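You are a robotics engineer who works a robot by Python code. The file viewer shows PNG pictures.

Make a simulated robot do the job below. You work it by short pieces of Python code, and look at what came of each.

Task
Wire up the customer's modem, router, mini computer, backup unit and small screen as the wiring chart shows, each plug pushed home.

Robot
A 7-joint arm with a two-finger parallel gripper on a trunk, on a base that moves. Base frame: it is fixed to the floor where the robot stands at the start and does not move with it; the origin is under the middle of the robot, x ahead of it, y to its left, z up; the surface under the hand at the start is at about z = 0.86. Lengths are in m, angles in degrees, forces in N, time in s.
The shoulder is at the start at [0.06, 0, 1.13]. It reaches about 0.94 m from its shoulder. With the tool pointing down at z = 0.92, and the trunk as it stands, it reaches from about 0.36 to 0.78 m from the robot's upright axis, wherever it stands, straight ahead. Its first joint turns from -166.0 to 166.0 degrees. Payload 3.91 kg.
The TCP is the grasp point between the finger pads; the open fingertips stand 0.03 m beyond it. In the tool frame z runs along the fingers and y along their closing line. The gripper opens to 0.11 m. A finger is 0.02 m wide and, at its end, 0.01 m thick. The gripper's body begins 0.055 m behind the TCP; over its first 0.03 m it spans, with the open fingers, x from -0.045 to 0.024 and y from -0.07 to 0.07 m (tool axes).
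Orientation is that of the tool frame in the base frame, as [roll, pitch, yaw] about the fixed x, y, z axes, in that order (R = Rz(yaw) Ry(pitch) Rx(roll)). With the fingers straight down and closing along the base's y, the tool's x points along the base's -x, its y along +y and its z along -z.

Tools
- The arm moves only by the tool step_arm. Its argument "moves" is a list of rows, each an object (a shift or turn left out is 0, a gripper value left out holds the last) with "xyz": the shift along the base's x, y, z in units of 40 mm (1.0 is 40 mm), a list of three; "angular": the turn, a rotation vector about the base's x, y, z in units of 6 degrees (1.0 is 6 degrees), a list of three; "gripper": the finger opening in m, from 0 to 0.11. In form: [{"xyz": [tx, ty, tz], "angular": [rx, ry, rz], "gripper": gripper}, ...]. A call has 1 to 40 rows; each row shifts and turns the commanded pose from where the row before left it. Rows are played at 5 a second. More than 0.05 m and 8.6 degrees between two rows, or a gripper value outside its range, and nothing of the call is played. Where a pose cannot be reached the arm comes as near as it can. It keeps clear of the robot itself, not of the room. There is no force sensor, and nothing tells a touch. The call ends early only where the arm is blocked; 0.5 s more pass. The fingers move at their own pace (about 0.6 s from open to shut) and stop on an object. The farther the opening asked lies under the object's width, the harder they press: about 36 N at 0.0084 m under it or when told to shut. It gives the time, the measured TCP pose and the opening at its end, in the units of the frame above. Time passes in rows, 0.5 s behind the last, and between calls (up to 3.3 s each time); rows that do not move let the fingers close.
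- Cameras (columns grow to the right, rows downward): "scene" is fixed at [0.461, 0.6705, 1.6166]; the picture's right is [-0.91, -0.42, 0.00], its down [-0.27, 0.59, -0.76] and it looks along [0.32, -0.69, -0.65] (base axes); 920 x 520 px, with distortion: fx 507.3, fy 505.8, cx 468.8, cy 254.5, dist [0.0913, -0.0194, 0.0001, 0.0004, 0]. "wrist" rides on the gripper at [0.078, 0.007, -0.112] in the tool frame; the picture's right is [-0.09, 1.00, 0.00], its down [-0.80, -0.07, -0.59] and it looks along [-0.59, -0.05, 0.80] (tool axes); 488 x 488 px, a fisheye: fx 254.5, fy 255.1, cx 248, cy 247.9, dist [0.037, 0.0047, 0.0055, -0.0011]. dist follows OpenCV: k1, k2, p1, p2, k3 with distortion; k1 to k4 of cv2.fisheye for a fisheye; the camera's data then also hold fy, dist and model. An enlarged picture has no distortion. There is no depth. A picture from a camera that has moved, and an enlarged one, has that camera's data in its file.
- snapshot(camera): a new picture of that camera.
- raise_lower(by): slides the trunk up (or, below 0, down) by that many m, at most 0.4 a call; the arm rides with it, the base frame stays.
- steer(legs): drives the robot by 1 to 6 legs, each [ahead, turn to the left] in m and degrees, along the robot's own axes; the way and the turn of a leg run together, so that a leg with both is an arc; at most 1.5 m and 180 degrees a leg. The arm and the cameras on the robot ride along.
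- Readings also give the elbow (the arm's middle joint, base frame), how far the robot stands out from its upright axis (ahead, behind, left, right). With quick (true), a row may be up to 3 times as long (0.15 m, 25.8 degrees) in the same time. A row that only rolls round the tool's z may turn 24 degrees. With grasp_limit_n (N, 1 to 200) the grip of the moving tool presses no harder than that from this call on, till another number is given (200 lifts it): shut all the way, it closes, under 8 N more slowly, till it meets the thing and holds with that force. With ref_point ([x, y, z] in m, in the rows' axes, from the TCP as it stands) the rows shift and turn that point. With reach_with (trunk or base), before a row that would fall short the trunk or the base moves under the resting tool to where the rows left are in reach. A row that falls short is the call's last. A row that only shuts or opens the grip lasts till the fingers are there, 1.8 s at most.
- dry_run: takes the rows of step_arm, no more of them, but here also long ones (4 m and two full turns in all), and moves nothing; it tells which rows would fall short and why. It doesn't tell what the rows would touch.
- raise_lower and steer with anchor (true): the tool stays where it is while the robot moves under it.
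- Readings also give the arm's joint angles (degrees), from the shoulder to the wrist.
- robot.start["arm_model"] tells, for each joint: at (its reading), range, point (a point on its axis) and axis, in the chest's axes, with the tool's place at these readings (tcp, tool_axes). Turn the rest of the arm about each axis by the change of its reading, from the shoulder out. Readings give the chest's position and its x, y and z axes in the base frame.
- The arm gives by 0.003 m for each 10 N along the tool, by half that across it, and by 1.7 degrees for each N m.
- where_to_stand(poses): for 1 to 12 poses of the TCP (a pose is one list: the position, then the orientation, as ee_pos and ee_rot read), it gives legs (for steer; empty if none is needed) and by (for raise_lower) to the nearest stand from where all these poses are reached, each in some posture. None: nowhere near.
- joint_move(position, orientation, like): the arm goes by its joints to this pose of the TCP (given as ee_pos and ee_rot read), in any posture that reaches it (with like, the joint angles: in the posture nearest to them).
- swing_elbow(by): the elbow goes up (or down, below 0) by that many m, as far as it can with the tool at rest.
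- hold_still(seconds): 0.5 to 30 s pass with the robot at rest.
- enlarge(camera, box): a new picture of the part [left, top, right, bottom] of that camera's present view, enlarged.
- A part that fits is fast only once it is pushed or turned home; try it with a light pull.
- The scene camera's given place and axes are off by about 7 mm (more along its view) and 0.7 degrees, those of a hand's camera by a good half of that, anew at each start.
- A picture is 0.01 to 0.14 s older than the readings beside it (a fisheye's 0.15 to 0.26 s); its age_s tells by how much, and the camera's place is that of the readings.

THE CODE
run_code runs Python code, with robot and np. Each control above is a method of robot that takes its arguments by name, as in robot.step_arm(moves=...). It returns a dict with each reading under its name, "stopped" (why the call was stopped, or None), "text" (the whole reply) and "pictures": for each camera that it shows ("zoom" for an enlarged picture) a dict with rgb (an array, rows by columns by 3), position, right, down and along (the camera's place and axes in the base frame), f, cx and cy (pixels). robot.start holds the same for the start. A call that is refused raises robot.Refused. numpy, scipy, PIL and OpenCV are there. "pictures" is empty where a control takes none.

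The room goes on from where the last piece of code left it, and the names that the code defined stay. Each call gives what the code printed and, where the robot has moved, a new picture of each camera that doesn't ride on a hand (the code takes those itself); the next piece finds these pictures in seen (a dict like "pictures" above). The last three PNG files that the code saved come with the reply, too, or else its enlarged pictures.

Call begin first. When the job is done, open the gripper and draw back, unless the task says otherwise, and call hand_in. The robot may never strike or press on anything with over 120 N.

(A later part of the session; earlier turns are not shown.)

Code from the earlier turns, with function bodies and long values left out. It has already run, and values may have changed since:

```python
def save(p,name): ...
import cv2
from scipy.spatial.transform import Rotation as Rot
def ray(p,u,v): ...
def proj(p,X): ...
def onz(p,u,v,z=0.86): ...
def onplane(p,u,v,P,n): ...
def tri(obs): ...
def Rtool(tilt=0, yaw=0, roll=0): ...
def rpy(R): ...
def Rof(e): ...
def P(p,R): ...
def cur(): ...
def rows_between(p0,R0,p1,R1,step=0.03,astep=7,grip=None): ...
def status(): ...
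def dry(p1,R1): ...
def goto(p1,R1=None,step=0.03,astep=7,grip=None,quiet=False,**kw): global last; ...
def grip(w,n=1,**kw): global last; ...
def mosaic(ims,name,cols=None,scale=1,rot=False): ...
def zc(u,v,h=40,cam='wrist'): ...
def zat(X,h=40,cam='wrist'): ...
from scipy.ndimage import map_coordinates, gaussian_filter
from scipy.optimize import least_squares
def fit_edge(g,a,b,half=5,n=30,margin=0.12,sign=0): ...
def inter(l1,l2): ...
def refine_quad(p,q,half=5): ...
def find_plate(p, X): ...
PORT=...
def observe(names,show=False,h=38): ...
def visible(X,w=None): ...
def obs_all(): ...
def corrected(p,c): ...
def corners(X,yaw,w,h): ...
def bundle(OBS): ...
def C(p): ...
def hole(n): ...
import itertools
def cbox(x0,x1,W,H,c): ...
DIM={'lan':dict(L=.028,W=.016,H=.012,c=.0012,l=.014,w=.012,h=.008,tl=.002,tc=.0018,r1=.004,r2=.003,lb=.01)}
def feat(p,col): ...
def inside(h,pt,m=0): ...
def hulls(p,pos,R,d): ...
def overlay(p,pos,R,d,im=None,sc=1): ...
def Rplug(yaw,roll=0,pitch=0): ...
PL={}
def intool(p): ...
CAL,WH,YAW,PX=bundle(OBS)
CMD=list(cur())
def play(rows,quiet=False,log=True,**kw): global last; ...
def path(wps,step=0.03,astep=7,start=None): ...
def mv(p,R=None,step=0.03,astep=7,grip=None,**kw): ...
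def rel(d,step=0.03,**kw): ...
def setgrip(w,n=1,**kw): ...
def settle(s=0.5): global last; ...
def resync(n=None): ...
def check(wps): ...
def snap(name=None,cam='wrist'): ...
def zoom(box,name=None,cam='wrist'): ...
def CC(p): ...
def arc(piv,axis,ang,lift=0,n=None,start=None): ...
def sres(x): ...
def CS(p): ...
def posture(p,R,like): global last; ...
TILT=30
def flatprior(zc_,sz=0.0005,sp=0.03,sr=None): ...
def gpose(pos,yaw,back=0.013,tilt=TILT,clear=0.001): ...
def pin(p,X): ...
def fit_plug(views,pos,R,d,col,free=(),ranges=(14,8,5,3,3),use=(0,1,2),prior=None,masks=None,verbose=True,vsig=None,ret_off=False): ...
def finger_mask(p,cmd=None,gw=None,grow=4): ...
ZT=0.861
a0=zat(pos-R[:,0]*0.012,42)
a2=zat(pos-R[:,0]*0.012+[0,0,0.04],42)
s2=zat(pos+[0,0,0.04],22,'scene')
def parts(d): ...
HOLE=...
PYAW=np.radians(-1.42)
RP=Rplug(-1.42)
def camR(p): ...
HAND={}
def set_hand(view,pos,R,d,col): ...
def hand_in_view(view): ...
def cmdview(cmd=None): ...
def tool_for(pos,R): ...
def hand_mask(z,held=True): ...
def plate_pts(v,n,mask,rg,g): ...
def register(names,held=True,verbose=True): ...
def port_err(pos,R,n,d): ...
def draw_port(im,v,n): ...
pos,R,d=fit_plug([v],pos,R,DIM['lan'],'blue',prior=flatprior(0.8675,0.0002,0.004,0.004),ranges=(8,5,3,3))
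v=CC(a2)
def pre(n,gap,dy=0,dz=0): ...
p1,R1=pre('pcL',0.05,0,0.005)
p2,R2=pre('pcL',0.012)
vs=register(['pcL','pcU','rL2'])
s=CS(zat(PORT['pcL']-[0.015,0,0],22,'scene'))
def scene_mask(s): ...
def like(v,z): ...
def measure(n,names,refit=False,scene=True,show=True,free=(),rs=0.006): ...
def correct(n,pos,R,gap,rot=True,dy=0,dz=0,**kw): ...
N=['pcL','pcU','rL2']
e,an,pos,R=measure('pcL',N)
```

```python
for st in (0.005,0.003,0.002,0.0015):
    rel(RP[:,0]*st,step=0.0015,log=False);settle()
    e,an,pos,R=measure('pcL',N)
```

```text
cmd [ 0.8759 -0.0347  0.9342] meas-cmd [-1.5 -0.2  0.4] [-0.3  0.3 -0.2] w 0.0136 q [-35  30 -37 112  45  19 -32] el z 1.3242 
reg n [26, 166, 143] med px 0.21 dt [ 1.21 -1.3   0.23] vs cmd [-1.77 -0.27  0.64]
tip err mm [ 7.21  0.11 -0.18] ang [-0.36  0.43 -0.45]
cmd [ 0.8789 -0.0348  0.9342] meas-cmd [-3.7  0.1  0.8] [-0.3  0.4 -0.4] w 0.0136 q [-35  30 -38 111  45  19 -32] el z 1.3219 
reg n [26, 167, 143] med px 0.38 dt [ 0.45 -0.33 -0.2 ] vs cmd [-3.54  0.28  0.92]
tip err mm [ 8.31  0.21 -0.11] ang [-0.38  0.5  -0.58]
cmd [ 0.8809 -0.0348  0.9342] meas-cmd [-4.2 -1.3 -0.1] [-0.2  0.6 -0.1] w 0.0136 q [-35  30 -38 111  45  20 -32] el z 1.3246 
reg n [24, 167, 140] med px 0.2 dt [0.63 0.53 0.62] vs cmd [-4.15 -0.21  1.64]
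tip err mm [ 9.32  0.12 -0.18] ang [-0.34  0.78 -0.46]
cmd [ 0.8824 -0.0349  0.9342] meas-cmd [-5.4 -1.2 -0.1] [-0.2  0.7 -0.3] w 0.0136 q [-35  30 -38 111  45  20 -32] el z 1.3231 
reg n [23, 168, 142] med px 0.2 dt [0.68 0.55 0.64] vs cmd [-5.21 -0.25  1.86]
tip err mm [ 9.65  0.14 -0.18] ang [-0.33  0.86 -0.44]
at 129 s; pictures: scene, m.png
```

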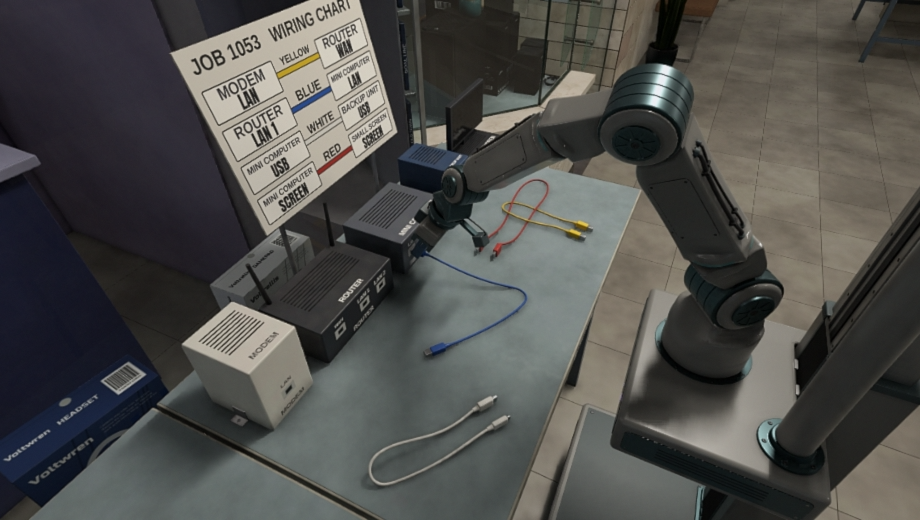

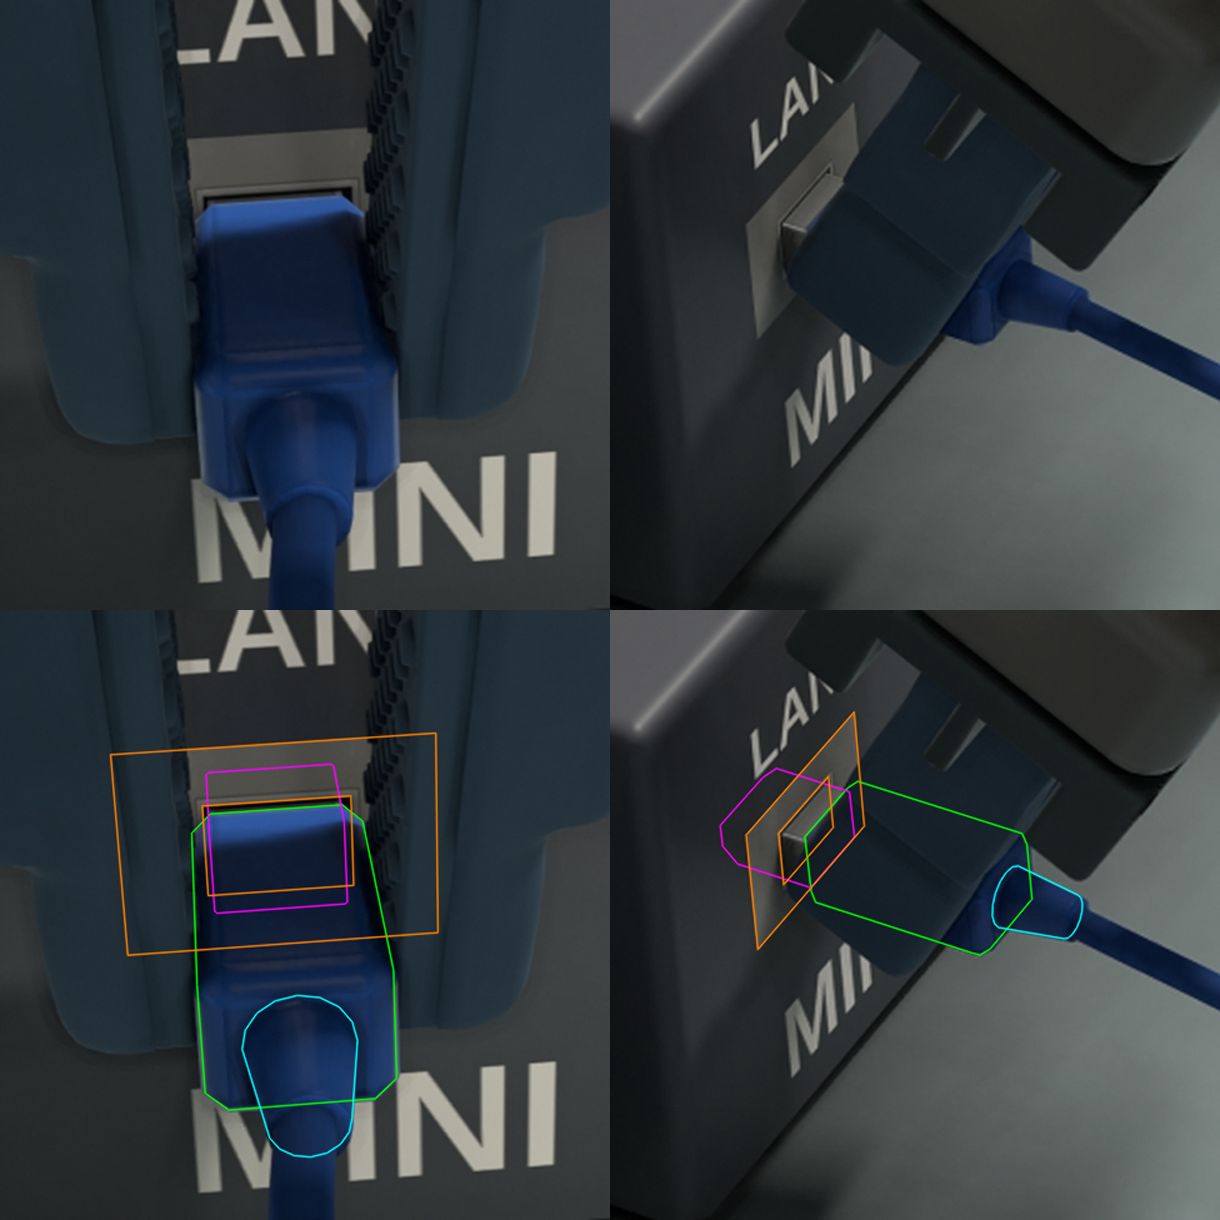

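```python
for st in (0.0015,0.0015):
    rel(RP[:,0]*st+np.array([0,0,-0.0004]),step=0.0015,log=False);settle()
    e,an,pos,R=measure('pcL',N)
```

```text
cmd [ 0.8839 -0.0349  0.9338] meas-cmd [-3.7 -0.5  1. ] [-0.2  0.4 -0.2] w 0.0136 q [-35  30 -38 110  45  20 -32] el z 1.3242 
reg n [3, 168, 141] med px 0.23 dt [0.67 1.48 0.12] vs cmd [-3.82  0.02  1.14]
tip err mm [13.11  0.15 -0.17] ang [-0.41  0.46 -0.49]
cmd [ 0.8854 -0.0349  0.9334] meas-cmd [-4.8 -0.2  1.3] [-0.2  0.3 -0.1] w 0.0136 q [-35  31 -38 110  45  20 -32] el z 1.3207 
reg n [2, 168, 143] med px 0.37 dt [ 0.77 -0.25  0.01] vs cmd [-4.71 -0.08  1.83]
tip err mm [13.57  0.12 -0.18] ang [-0.36  0.56 -0.49]
at 131 s; pictures: scene, m.png
```

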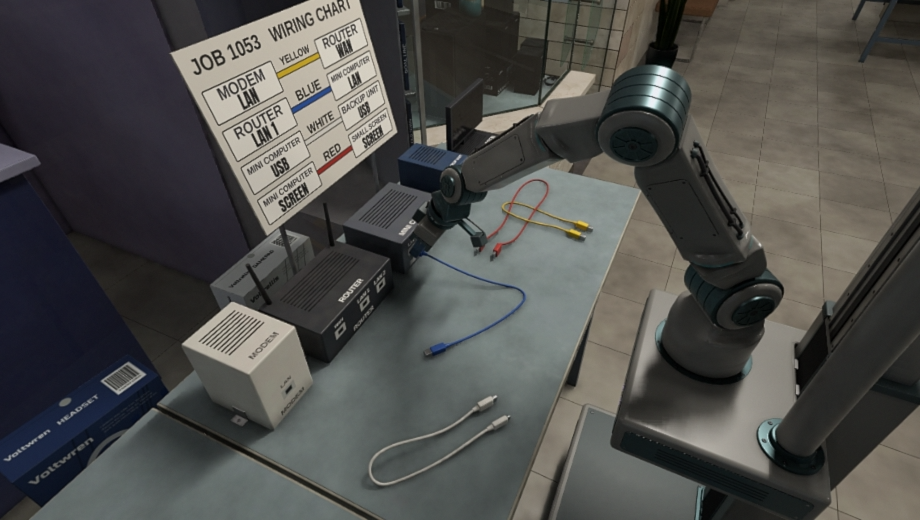

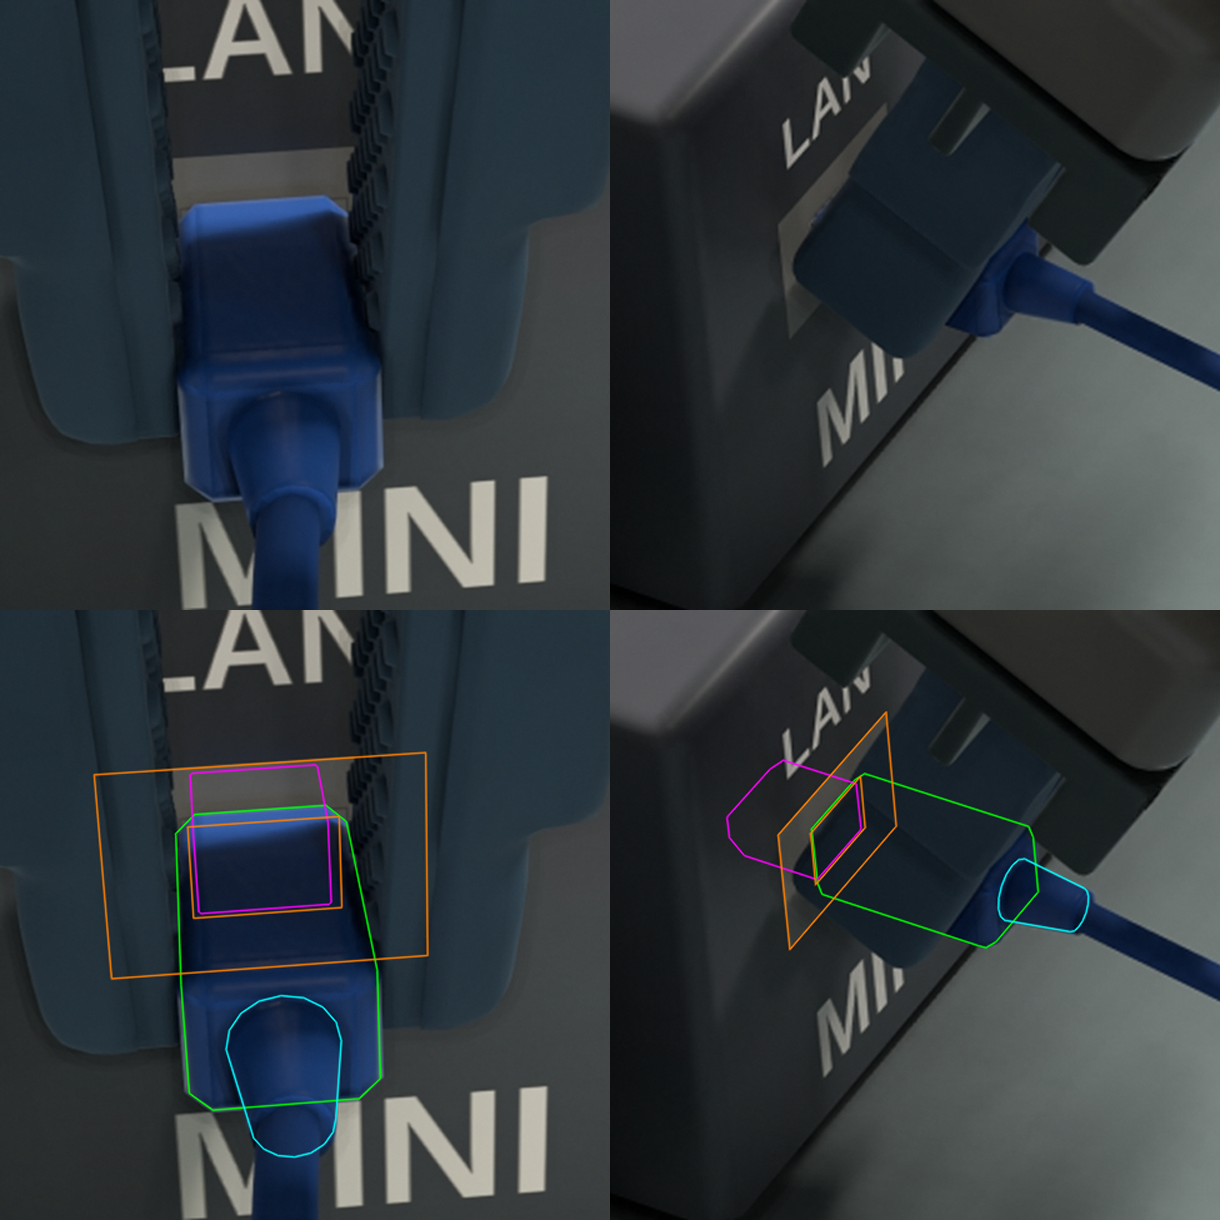

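```python
rel(RP[:,0]*0.001,step=0.0015,log=False);settle()
e,an,pos,R=measure('pcL',N,show=False)
rel(-RP[:,0]*0.0052+np.array([0,0,0.0008]),step=0.0015,log=False);settle()
e,an,pos,R=measure('pcL',N,show=False)
rel(-RP[:,0]*0.001,step=0.0015,log=False);settle()
e,an,pos,R=measure('pcL',N,show=False)
rel(RP[:,0]*0.0015,step=0.0015,log=False)
setgrip(0.026,log=False)
mv(CMD[0]-CMD[1][:,2]*0.035,step=0.012,log=False);settle()
a=zat(PORT['pcL']-[0.01,0,0],38);s=zat(PORT['pcL']-[0.01,0,0],20,'scene')
mosaic([a['rgb'][::-1,::-1],s],'m.png')
```

```text
cmd [ 0.8864 -0.035   0.9334] meas-cmd [-5.7 -0.1  1.4] [-0.2  0.4 -0.1] w 0.0136 q [-34  31 -38 110  45  20 -31] el z 1.3197 
reg n [2, 168, 143] med px 0.59 dt [ 0.84  0.08 -0.33] vs cmd [-5.43 -0.43  2.1 ]
tip err mm [13.68  0.12 -0.27] ang [-0.45  0.69 -0.32]
cmd [ 0.8812 -0.0348  0.9342] meas-cmd [-0.7 -0.3  0.4] [-0.2  0.2 -0. ] w 0.0136 q [-34  30 -37 110  45  19 -32] el z 1.3247 
reg n [3, 168, 143] med px 0.19 dt [0.3  0.38 0.14] vs cmd [-0.97 -0.26  0.15]
tip err mm [13.58  0.17 -0.13] ang [-0.39  0.24 -0.42]
cmd [ 0.8802 -0.0348  0.9342] meas-cmd [ 0.2 -0.3  0.3] [-0.3  0.  -0.1] w 0.0136 q [-34  30 -37 111  45  19 -32] el z 1.3218 
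reg n [2, 168, 143] med px 0.45 dt [ 1.44 -0.08 -0.74] vs cmd [-0.14 -0.54 -0.23]
tip err mm [13.67  0.14 -0.06] ang [-0.28  0.08 -0.4 ]
cmd [ 0.8817 -0.0348  0.9342] meas-cmd [-1.3 -0.3  0.3] [-0.3  0.  -0.2] w 0.0136 q [-34  30 -37 110  45  19 -32] el z 1.3261 
cmd [ 0.8817 -0.0348  0.9342] meas-cmd [-1.3  0.9  0.3] [-0.3  0.1 -0.1] w 0.0258 q [-34  30 -37 110  45  19 -32] el z 1.3239 
cmd [ 0.8642 -0.0342  0.9644] meas-cmd [-0.5 -0.5  0.4] [-0.3  0.  -0.3] w 0.0258 q [-40  26 -43 112  40  22 -28] el z 1.3404
at 137 s; pictures: scene, m.png
```

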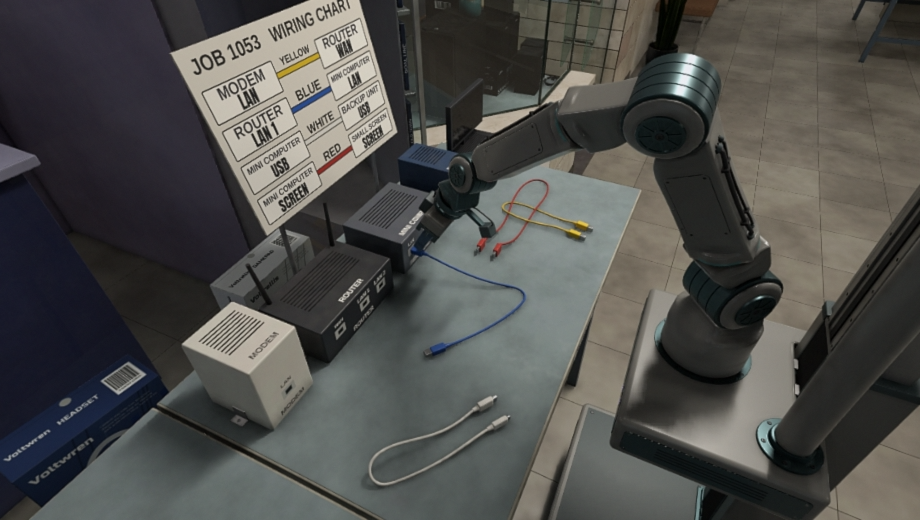

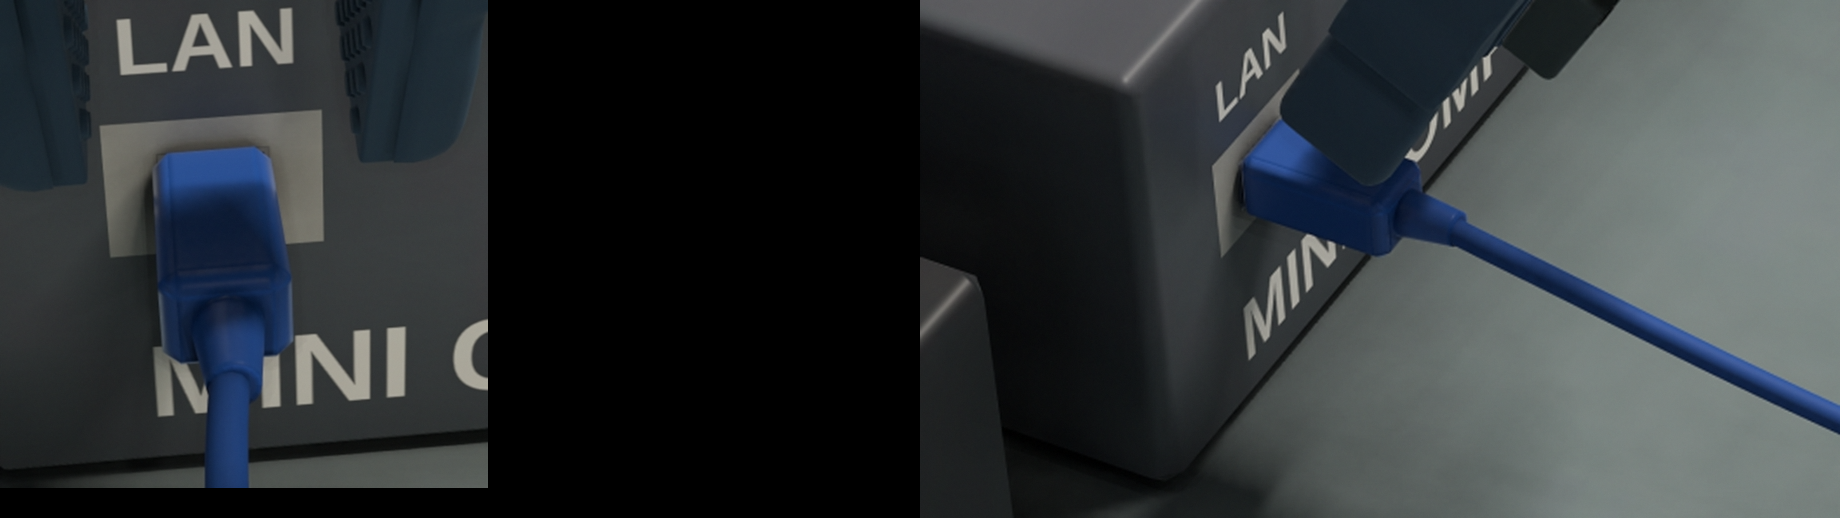

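```python
def locate(pos,R,d,col,rolls=(None,),scene=True,h=42,ranges=(20,14,8,5,3,3),free=(),zs=None):
    a=zat(pos-R[:,0]*0.010,h);v=CC(a);V=[v];mk=[finger_mask(v,grow=3)];sg=[.05]
    if scene:
        s=CS(zat(pos-R[:,0]*0.008,20,'scene'));V.append(s);mk.append(finger_mask(s,grow=8)|scene_mask(s));sg.append(.8)
    def pr(p,R,d):
        low=min((p+parts(d)[0]@R.T)[:,2]);return np.array([(low-ZT-0.0002)/(zs or 0.0008),R[2,0]/0.05])
    out=[]
    for r_ in rolls:
        e=rpy(R);R_=R if r_ is None else Rplug(e[2],r_,e[1])
        out.append(fit_plug(V,pos,R_,d,col,masks=mk,vsig=sg,ranges=ranges,prior=pr,free=free))
    o=out[0];ims=[v['rgb'][::-1,::-1],overlay(v,*o)[::-1,::-1]]
    if scene: ims+=[s['rgb'][:488,216:704],overlay(s,*o)[:488,216:704]]
    mosaic(ims,'m.png',2,scale=1.1);locate.V=V
    return o if len(out)==1 else out
mv(CMD[0]+[-0.04,0,0.05])
pos,R,d=PL['b2'];d=DIM['lan']
g,Rg=gpose(pos,48)
mv(g+[0,0,0.08],Rg,grip=0.03);mv(g+[0,0,0.04]);settle()
PL['b2']=locate(pos,R,d,'blue')
```

```text
cmd [ 0.8242 -0.0342  1.0144] meas-cmd [-1.9 -0.9 -0.2] [-0.3  0.1 -0.3] w 0.0258 q [-53  18 -55 116  28  25 -18] el z 1.3659 
cmd [0.7434 0.1376 0.973 ] meas-cmd [-0.6 -0.1  0.1] [-0.  -0.  -0.2] w 0.0298 q [-42  13 -24 124  49  25 -70] el z 1.3747 
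cmd [0.7434 0.1376 0.933 ] meas-cmd [-1.2 -0.2  1. ] [-0.  -0.  -0.3] w 0.0298 q [-36  17 -18 126  62  21 -83] el z 1.3649 
n [184, 90] med px [0.71, 1.04] pos [0.7594 0.1608 0.8692] rpy [-0.5  0.7 50.5] {} [[-0.0, 0.0, -0.0], [1.7, -2.9, 2.6]]
at 141 s; pictures: scene, m.png
```

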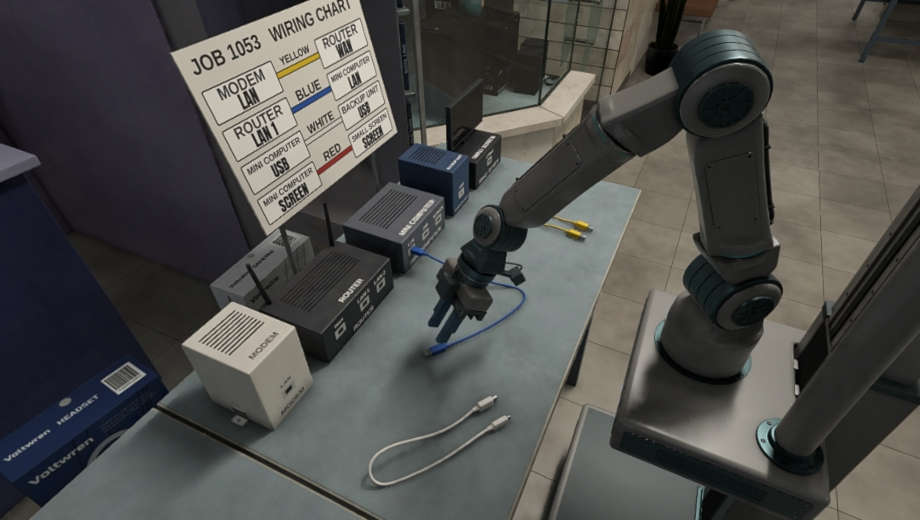

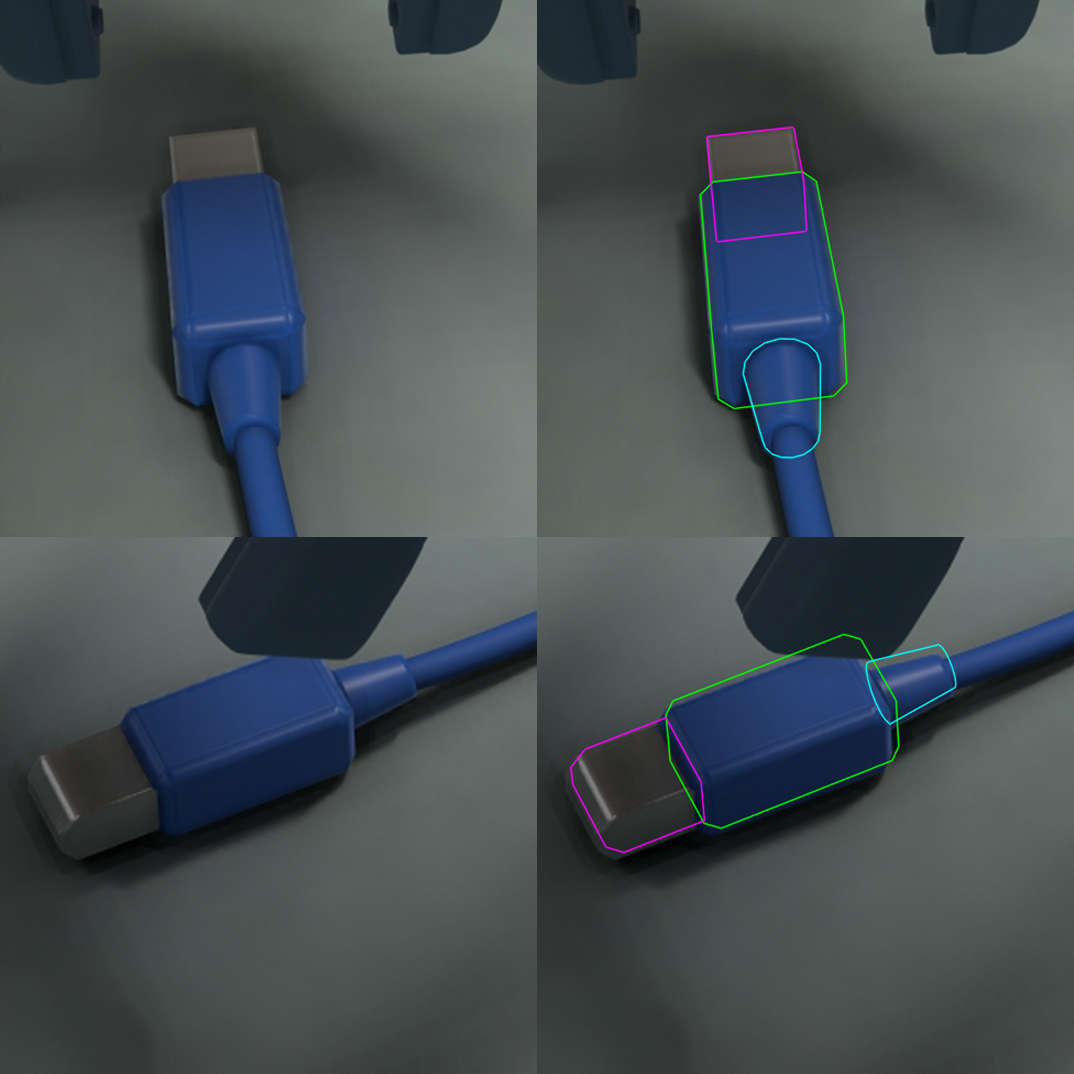

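```python
def grasp(pos,R,d,col,back=0.013,opening=None,tilt=TILT,force=40,lift=0.04):
    zc_=ZT+d['H']/2
    a=zat(pos-R[:,0]*0.010,42);v=CC(a)
    pos,R,d=fit_plug([v],pos,R,d,col,prior=flatprior(zc_,0.0002,0.02),masks=[finger_mask(v,grow=3)],ranges=(14,8,5,3,3))
    yaw=rpy(R)[2];g,Rg=gpose(pos,yaw,back,tilt)
    mv(g+[0,0,0.014],Rg,grip=opening or d['W']+0.012,quiet=True);mv(g,step=0.007);settle()
    a0=zat(pos-R[:,0]*0.012,42);v=CC(a0)
    pos,R,d=fit_plug([v],pos,R,d,col,prior=flatprior(zc_,0.0002,0.006),masks=[finger_mask(v,grow=3)],ranges=(10,8,5,3,3))
    setgrip(0,grasp_limit_n=force,log=False);settle()
    set_hand(v,pos,R,d,col)
    rel([0,0,lift],step=0.015);settle()
    a2=zat(pos-R[:,0]*0.012+[0,0,lift],42);v2=CC(a2)
    p0,R0=hand_in_view(v2);ray_=(p0-v2['position']);ray_/=np.linalg.norm(ray_)
    pr=lambda p,R,d:np.r_[Rot.from_matrix(R@R0.T).as_rotvec()/0.02,(p-p0)@ray_/0.0002]
    p1,R1,_=fit_plug([v2],p0,R0,d,col,prior=pr,masks=[finger_mask(v2,grow=1)],ranges=(10,8,5,3,3))
    print('shift in hand',np.round(R0.T@(p1-p0)*1e3,2),np.round(rpy(R0.T@R1),2))
    set_hand(v2,p1,R1,d,col)
    mosaic([overlay(v,pos,R,d),a2,overlay(v2,p1,R1,d)],'g.png',rot=True)
grasp(*PL['b2'],'blue')
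p1,R1=pre('rL1',0.05,0,0.005);p2,R2=pre('rL1',0.010)
check([(p1,R1),(p2,R2)])
mv(p1,R1,step=0.02,astep=5);mv(p2,R2,step=0.012);settle()
N=['rL1','rL2','rW']
e,an,pos,R=measure('rL1',N,refit=True)
```

```text
n [182] med px [0.3] pos [0.7609 0.1626 0.8674] rpy [ 0.4 -0.1 50.7] {} 
cmd [0.7432 0.141  0.893 ] meas-cmd [-0.4 -0.3  0. ] [ 0.1  0.1 -0.1] w 0.0268 q [ -30   22  -11  127   76   19 -102] el z 1.3472 
n [182] med px [0.66] pos [0.7611 0.1629 0.8674] rpy [ 1.5  0.1 50.2] {} 
cmd [0.7432 0.141  0.893 ] meas-cmd [-0.7 -0.4  0.2] [ 0.1  0.1 -0.1] w 0.014 q [ -30   22  -11  127   76   19 -102] el z 1.3472 
cmd [0.7432 0.141  0.933 ] meas-cmd [-0.3  0.3  0.5] [0.1 0.1 0. ] w 0.014 q [-35  17 -16 125  61  22 -86] el z 1.3592 
n [98] med px [0.59] pos [0.7612 0.1628 0.9072] rpy [ 1.   0.1 50.4] {} 
shift in hand [-0.05 -0.11 -0.17] [-0.51  0.08  0.27]
every row is in reach
cmd [0.8207 0.1406 0.9395] meas-cmd [-1.   0.3  0.3] [-0.3 -0.1  0.1] w 0.014 q [-74  38 -60 112  46  25 -10] el z 1.295 
cmd [0.8607 0.1396 0.9345] meas-cmd [-0.9  1.2 -1.2] [-0.2  0.   0.2] w 0.014 q [-67  42 -56 105  47  27 -11] el z 1.2786 
reg n [60, 153, 162] med px 0.6 dt [0.59 0.98 0.25] vs cmd [-0.72  0.42 -0.24]
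n [111, 0] med px [0.48] pos [0.8889 0.1388 0.9081] rpy [-0.5  0.1 -1.1] {} [[0.0, -0.0, -0.0], [0.0, 0.0, 0.0]]
refit shift mm [ 0.7   0.01 -0.3 ]
tip err mm [-10.14   0.38  -0.74] ang [-0.48  0.06  0.3 ]
at 150 s; pictures: scene, g.png, m.png
```

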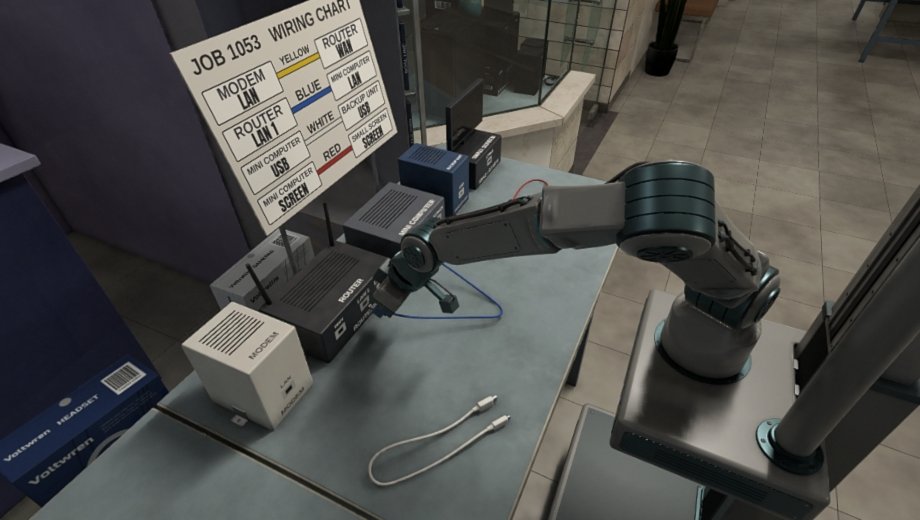

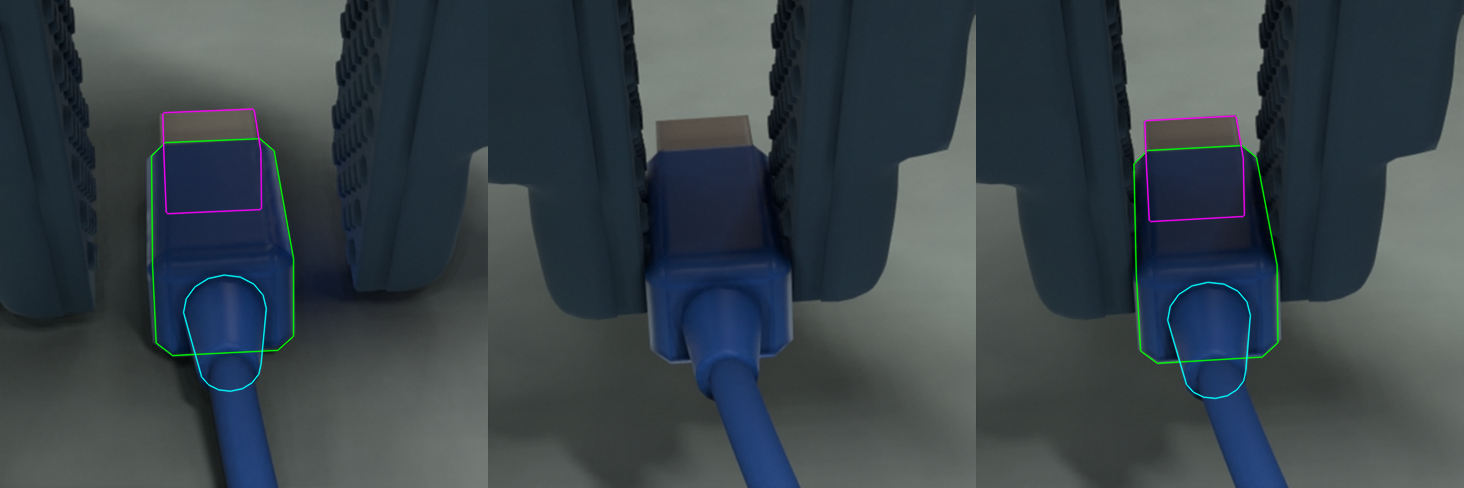

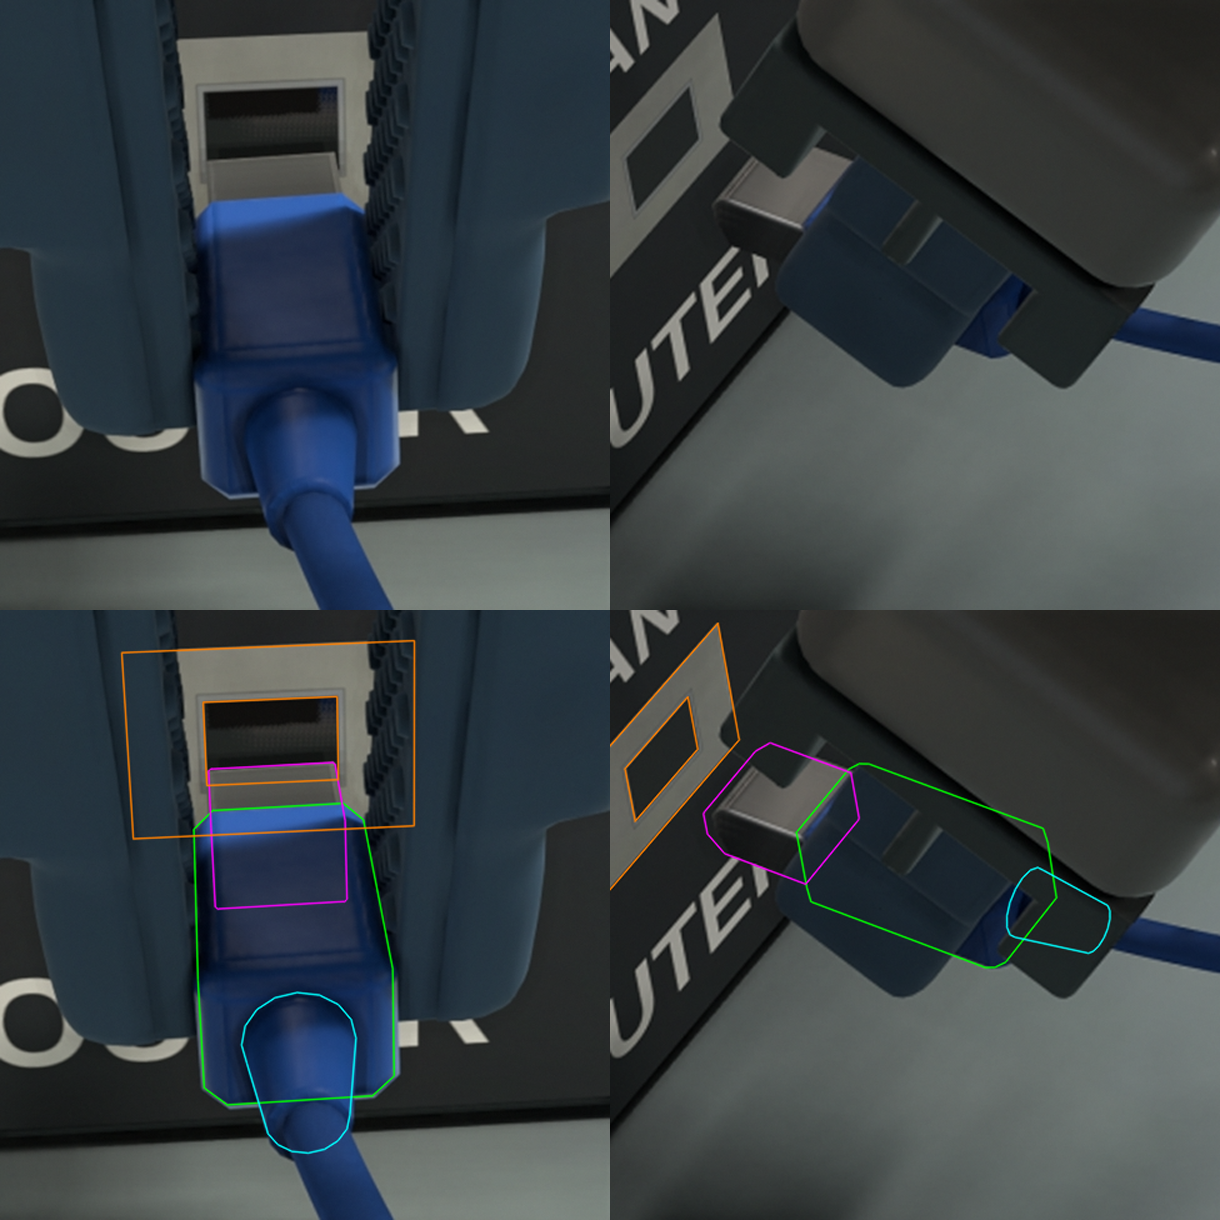

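```python
ZT=0.8613
def slide(mm): HAND['p']=HAND['p']*(1+mm*1e-3/np.linalg.norm(HAND['p']))
def align(n,N,gap=0.0018,ty=0.0003,tz=0.00035,tries=7):
    e,an,pos,R=measure(n,N,show=False)
    first=True
    for k in range(tries):
        if abs(e[1])<ty and abs(e[2])<tz and abs(e[0]+gap)<0.0012 and not first: break
        if first: correct(n,pos,R,gap,rot=np.abs(an).max()>0.7,quiet=True)
        else: rel(-RP@((e+[gap,0,0])*np.array([0.7,0.7,0.7])),quiet=True)
        first=False;settle()
        e,an,pos,R=measure(n,N,show=False)
    return measure(n,N)
def push(n,N,steps,maxlag=0.0085,e0=None):
    global PUSHED
    l=HAND['d']['l']
    for st in steps:
        rel(RP[:,0]*st,step=0.0015,log=False,quiet=True);settle();PUSHED+=st
        e,an,pos,R=measure(n,N,show=False);lag=PUSHED-e[0]
        print('   depth %.1f lag %.1f'%(e[0]*1e3,lag*1e3))
        if lag>maxlag or (e[0]<0.002 and lag>0.0025) or (e[0]>l-0.0008 and lag>0.0045): break
    return measure(n,N)
_reg=register
def register(names,held=True,verbose=False): return _reg(names,held,verbose)
slide(-1.5)
e,an,pos,R=align('rL1',N)
PUSHED=e[0]
e,an,pos,R=push('rL1',N,[0.005])
```

```text
tip err mm [-11.45   0.42  -0.02] ang [-0.48  0.06  0.3 ]
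tip err mm [-2.64  0.1   0.02] ang [-0.34  0.05  0.34]
tip err mm [-2.64  0.1   0.02] ang [-0.34  0.05  0.34]
tip err mm [2.01 0.07 0.23] ang [-0.49  0.04  0.28]
   depth 2.0 lag 0.4
tip err mm [2.01 0.07 0.23] ang [-0.49  0.04  0.28]
at 153 s; pictures: scene, m.png
```

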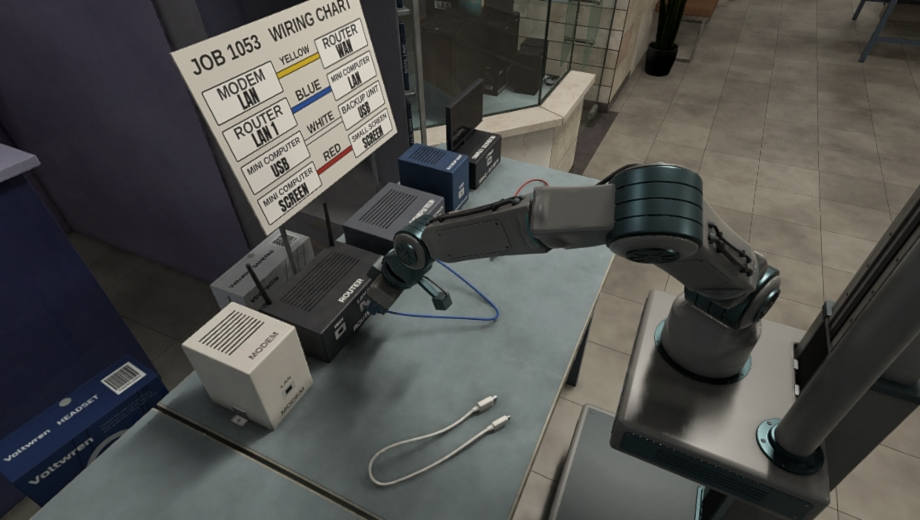

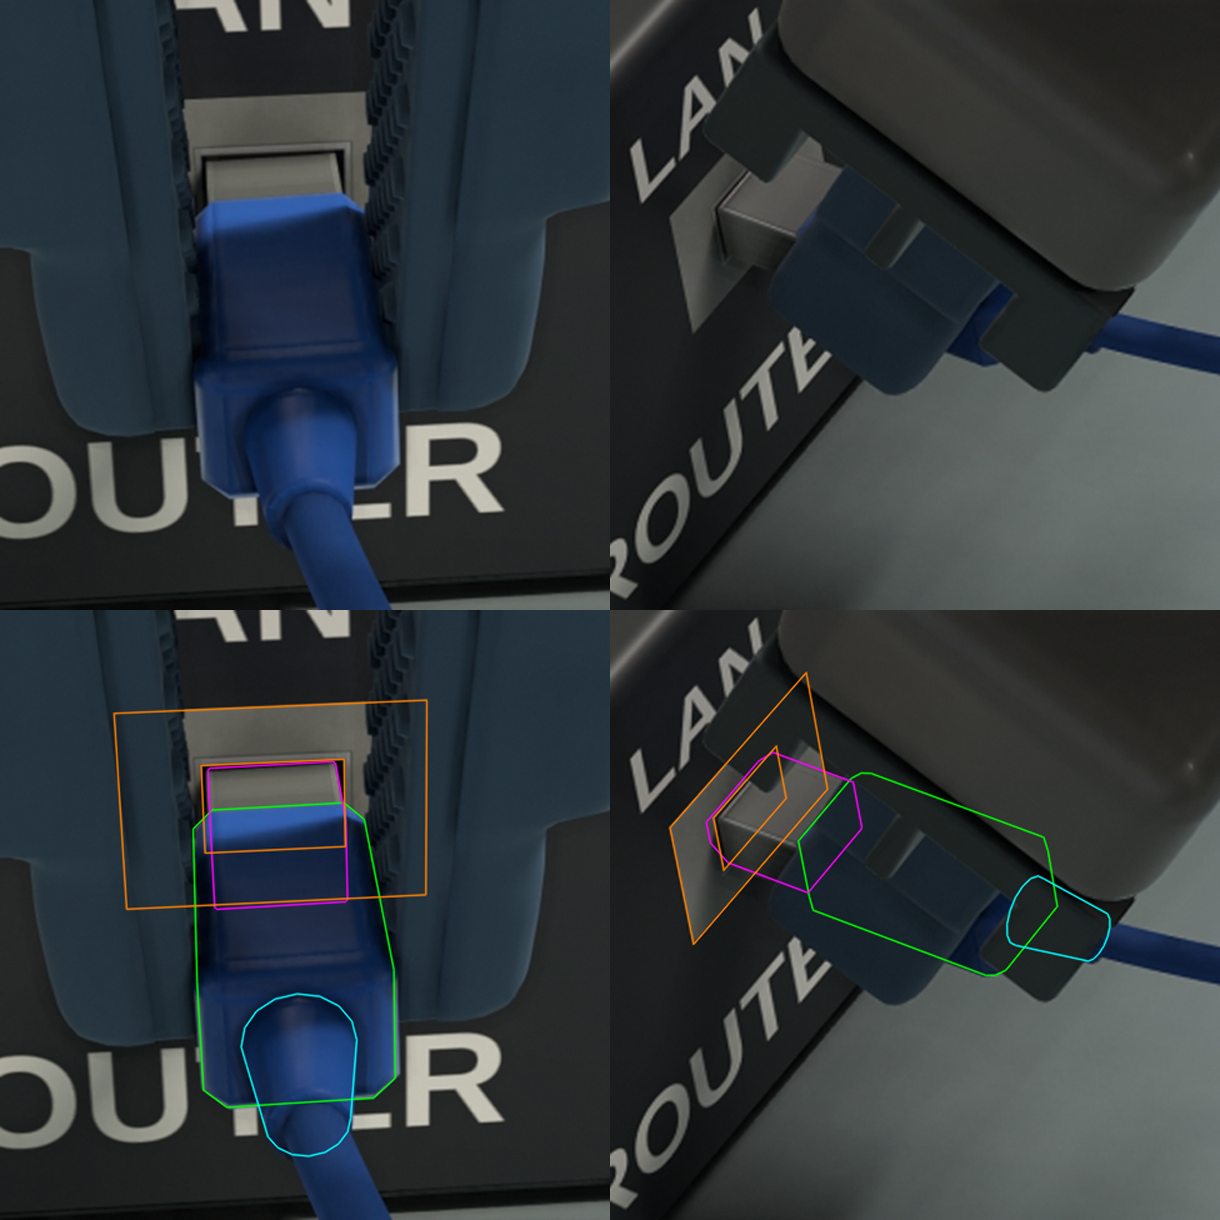

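```python
e,an,pos,R=push('rL1',N,[0.005,0.004,0.003,0.002,0.0015,0.001,0.001,0.001])
```

```text
tip err mm [5.97 0.11 0.21] ang [-0.52 -0.03  0.26]
   depth 6.0 lag 1.4
cmd [0.8843 0.1386 0.9345] meas-cmd [-4.   0.2  0.2] [-0.2  0.2  0. ] w 0.014 q [-63  44 -56 101  47  29 -11] el z 1.2705 
tip err mm [7.86 0.15 0.26] ang [-0.16  0.28  0.18]
   depth 7.9 lag 3.5
cmd [0.8873 0.1386 0.9345] meas-cmd [-7.3  1.   0.6] [-0.   0.4 -0.1] w 0.014 q [-63  44 -55 100  47  30 -10] el z 1.267 
tip err mm [8.83 0.12 0.26] ang [-0.19  0.51  0.18]
   depth 8.8 lag 5.5
cmd [0.8893 0.1385 0.9345] meas-cmd [-5.   1.7  0.5] [-0.   0.3 -0.2] w 0.014 q [-63  44 -55 100  47  30 -10] el z 1.2657 
tip err mm [12.82  0.18  0.3 ] ang [-0.15  0.31 -0.04]
   depth 12.8 lag 3.5
cmd [0.8908 0.1385 0.9345] meas-cmd [-6.4  1.7  0.5] [-0.   0.3 -0.1] w 0.014 q [-63  44 -55  99  47  30 -10] el z 1.2657 
tip err mm [12.86  0.18  0.29] ang [-0.13  0.38  0.01]
   depth 12.9 lag 5.0
tip err mm [12.86  0.18  0.29] ang [-0.13  0.38  0.01]
at 160 s; pictures: scene, m.png
```

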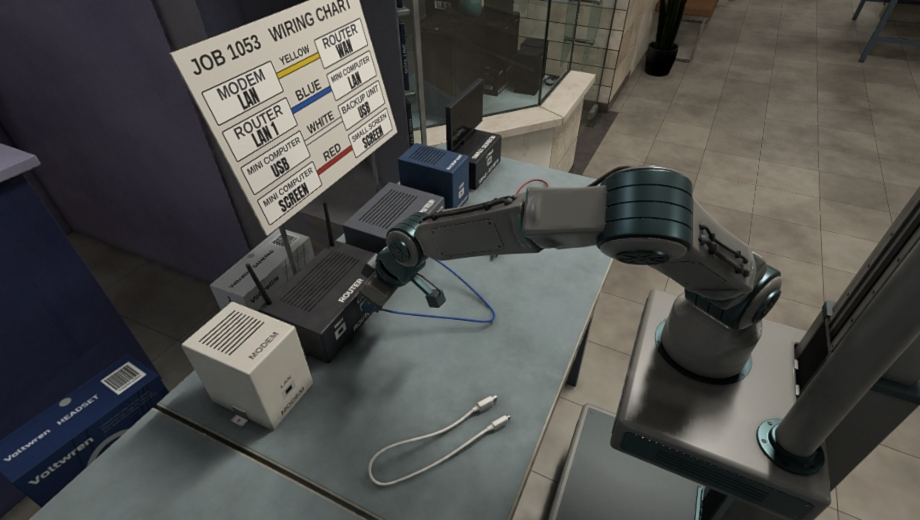

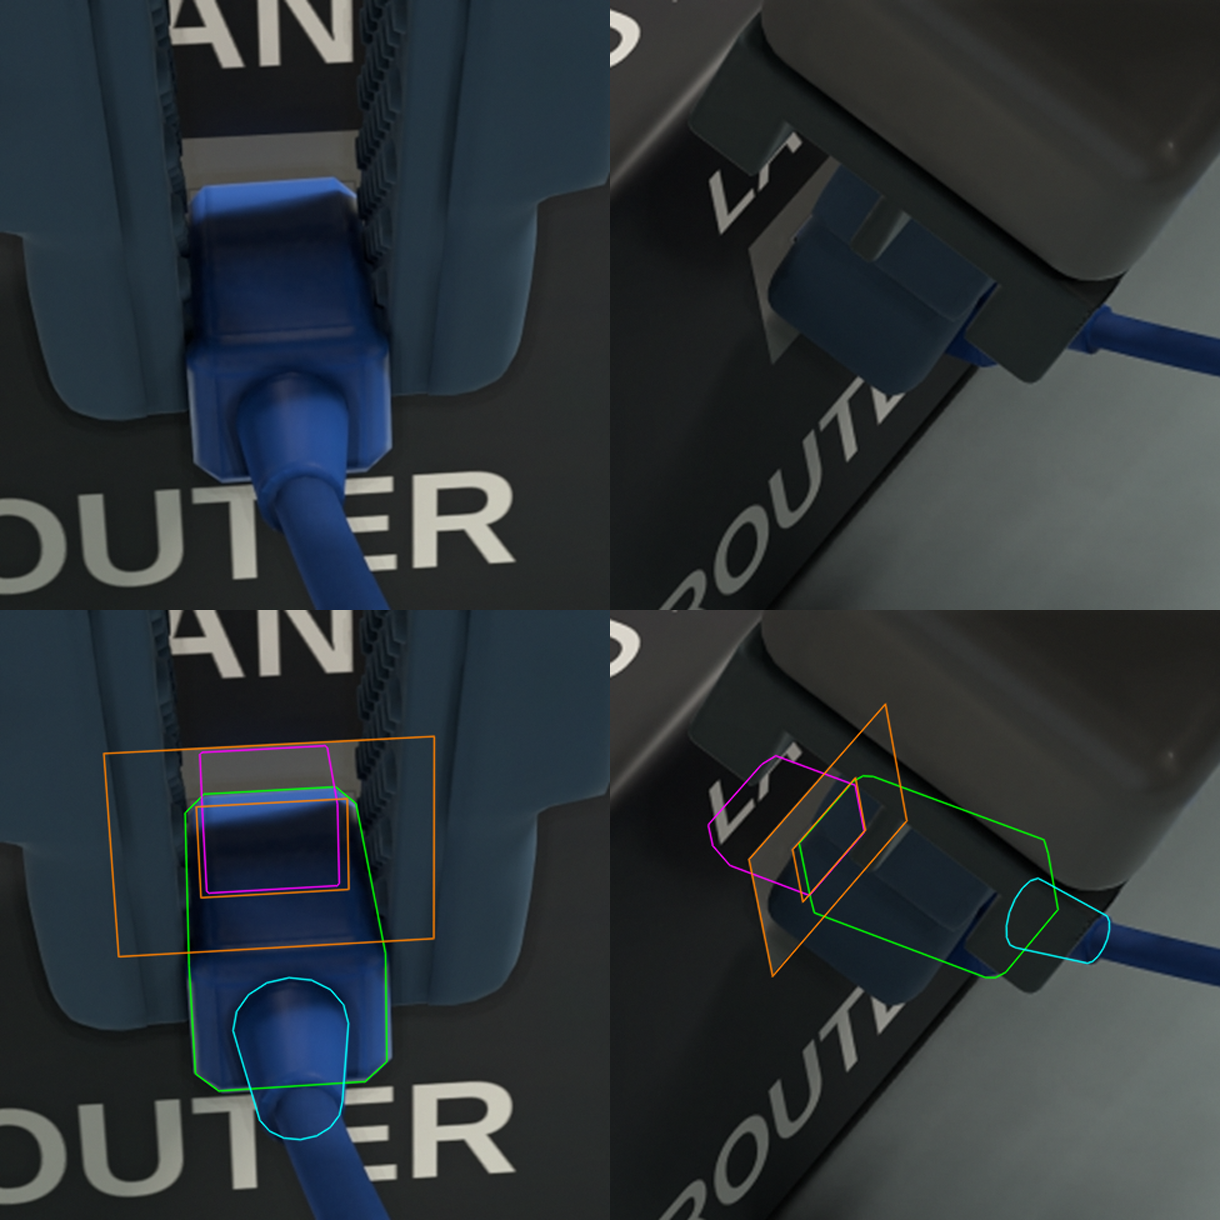

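```python
def release(n,N,e,pull=0.0015):
    lag=PUSHED-e[0]
    rel(-RP[:,0]*(lag+pull),step=0.0015,log=False,quiet=True);settle()
    print('after light pull:',end=' ');e2,an,pos,R=measure(n,N,show=False)
    rel(RP[:,0]*(pull+0.001+max(0,e[0]-e2[0])),step=0.0015,log=False,quiet=True)
    setgrip(HAND['d']['W']+0.011,log=False,quiet=True)
    mv(CMD[0]-CMD[1][:,2]*0.035,step=0.012,log=False,quiet=True);settle()
    a=zat(PORT[n]-[0.01,0,0],38)
    mv(CMD[0]+[-0.06,0,0.05],log=False);settle()
    s=zat(PORT[n]-[0.01,0,0],20,'scene')
    mosaic([a['rgb'][::-1,::-1],s['rgb'][:488,216:704]],'m.png')
release('rL1',N,e)
```

```text
after light pull: tip err mm [12.87  0.14  0.32] ang [-0.16 -0.32  0.12]
cmd [0.8093 0.1395 1.0148] meas-cmd [-1.5  1.3 -1.3] [-0.  -0.1  0. ] w 0.0258 q [-83  34 -72 110  38  34  -4] el z 1.3161
at 165 s; pictures: scene, m.png
```

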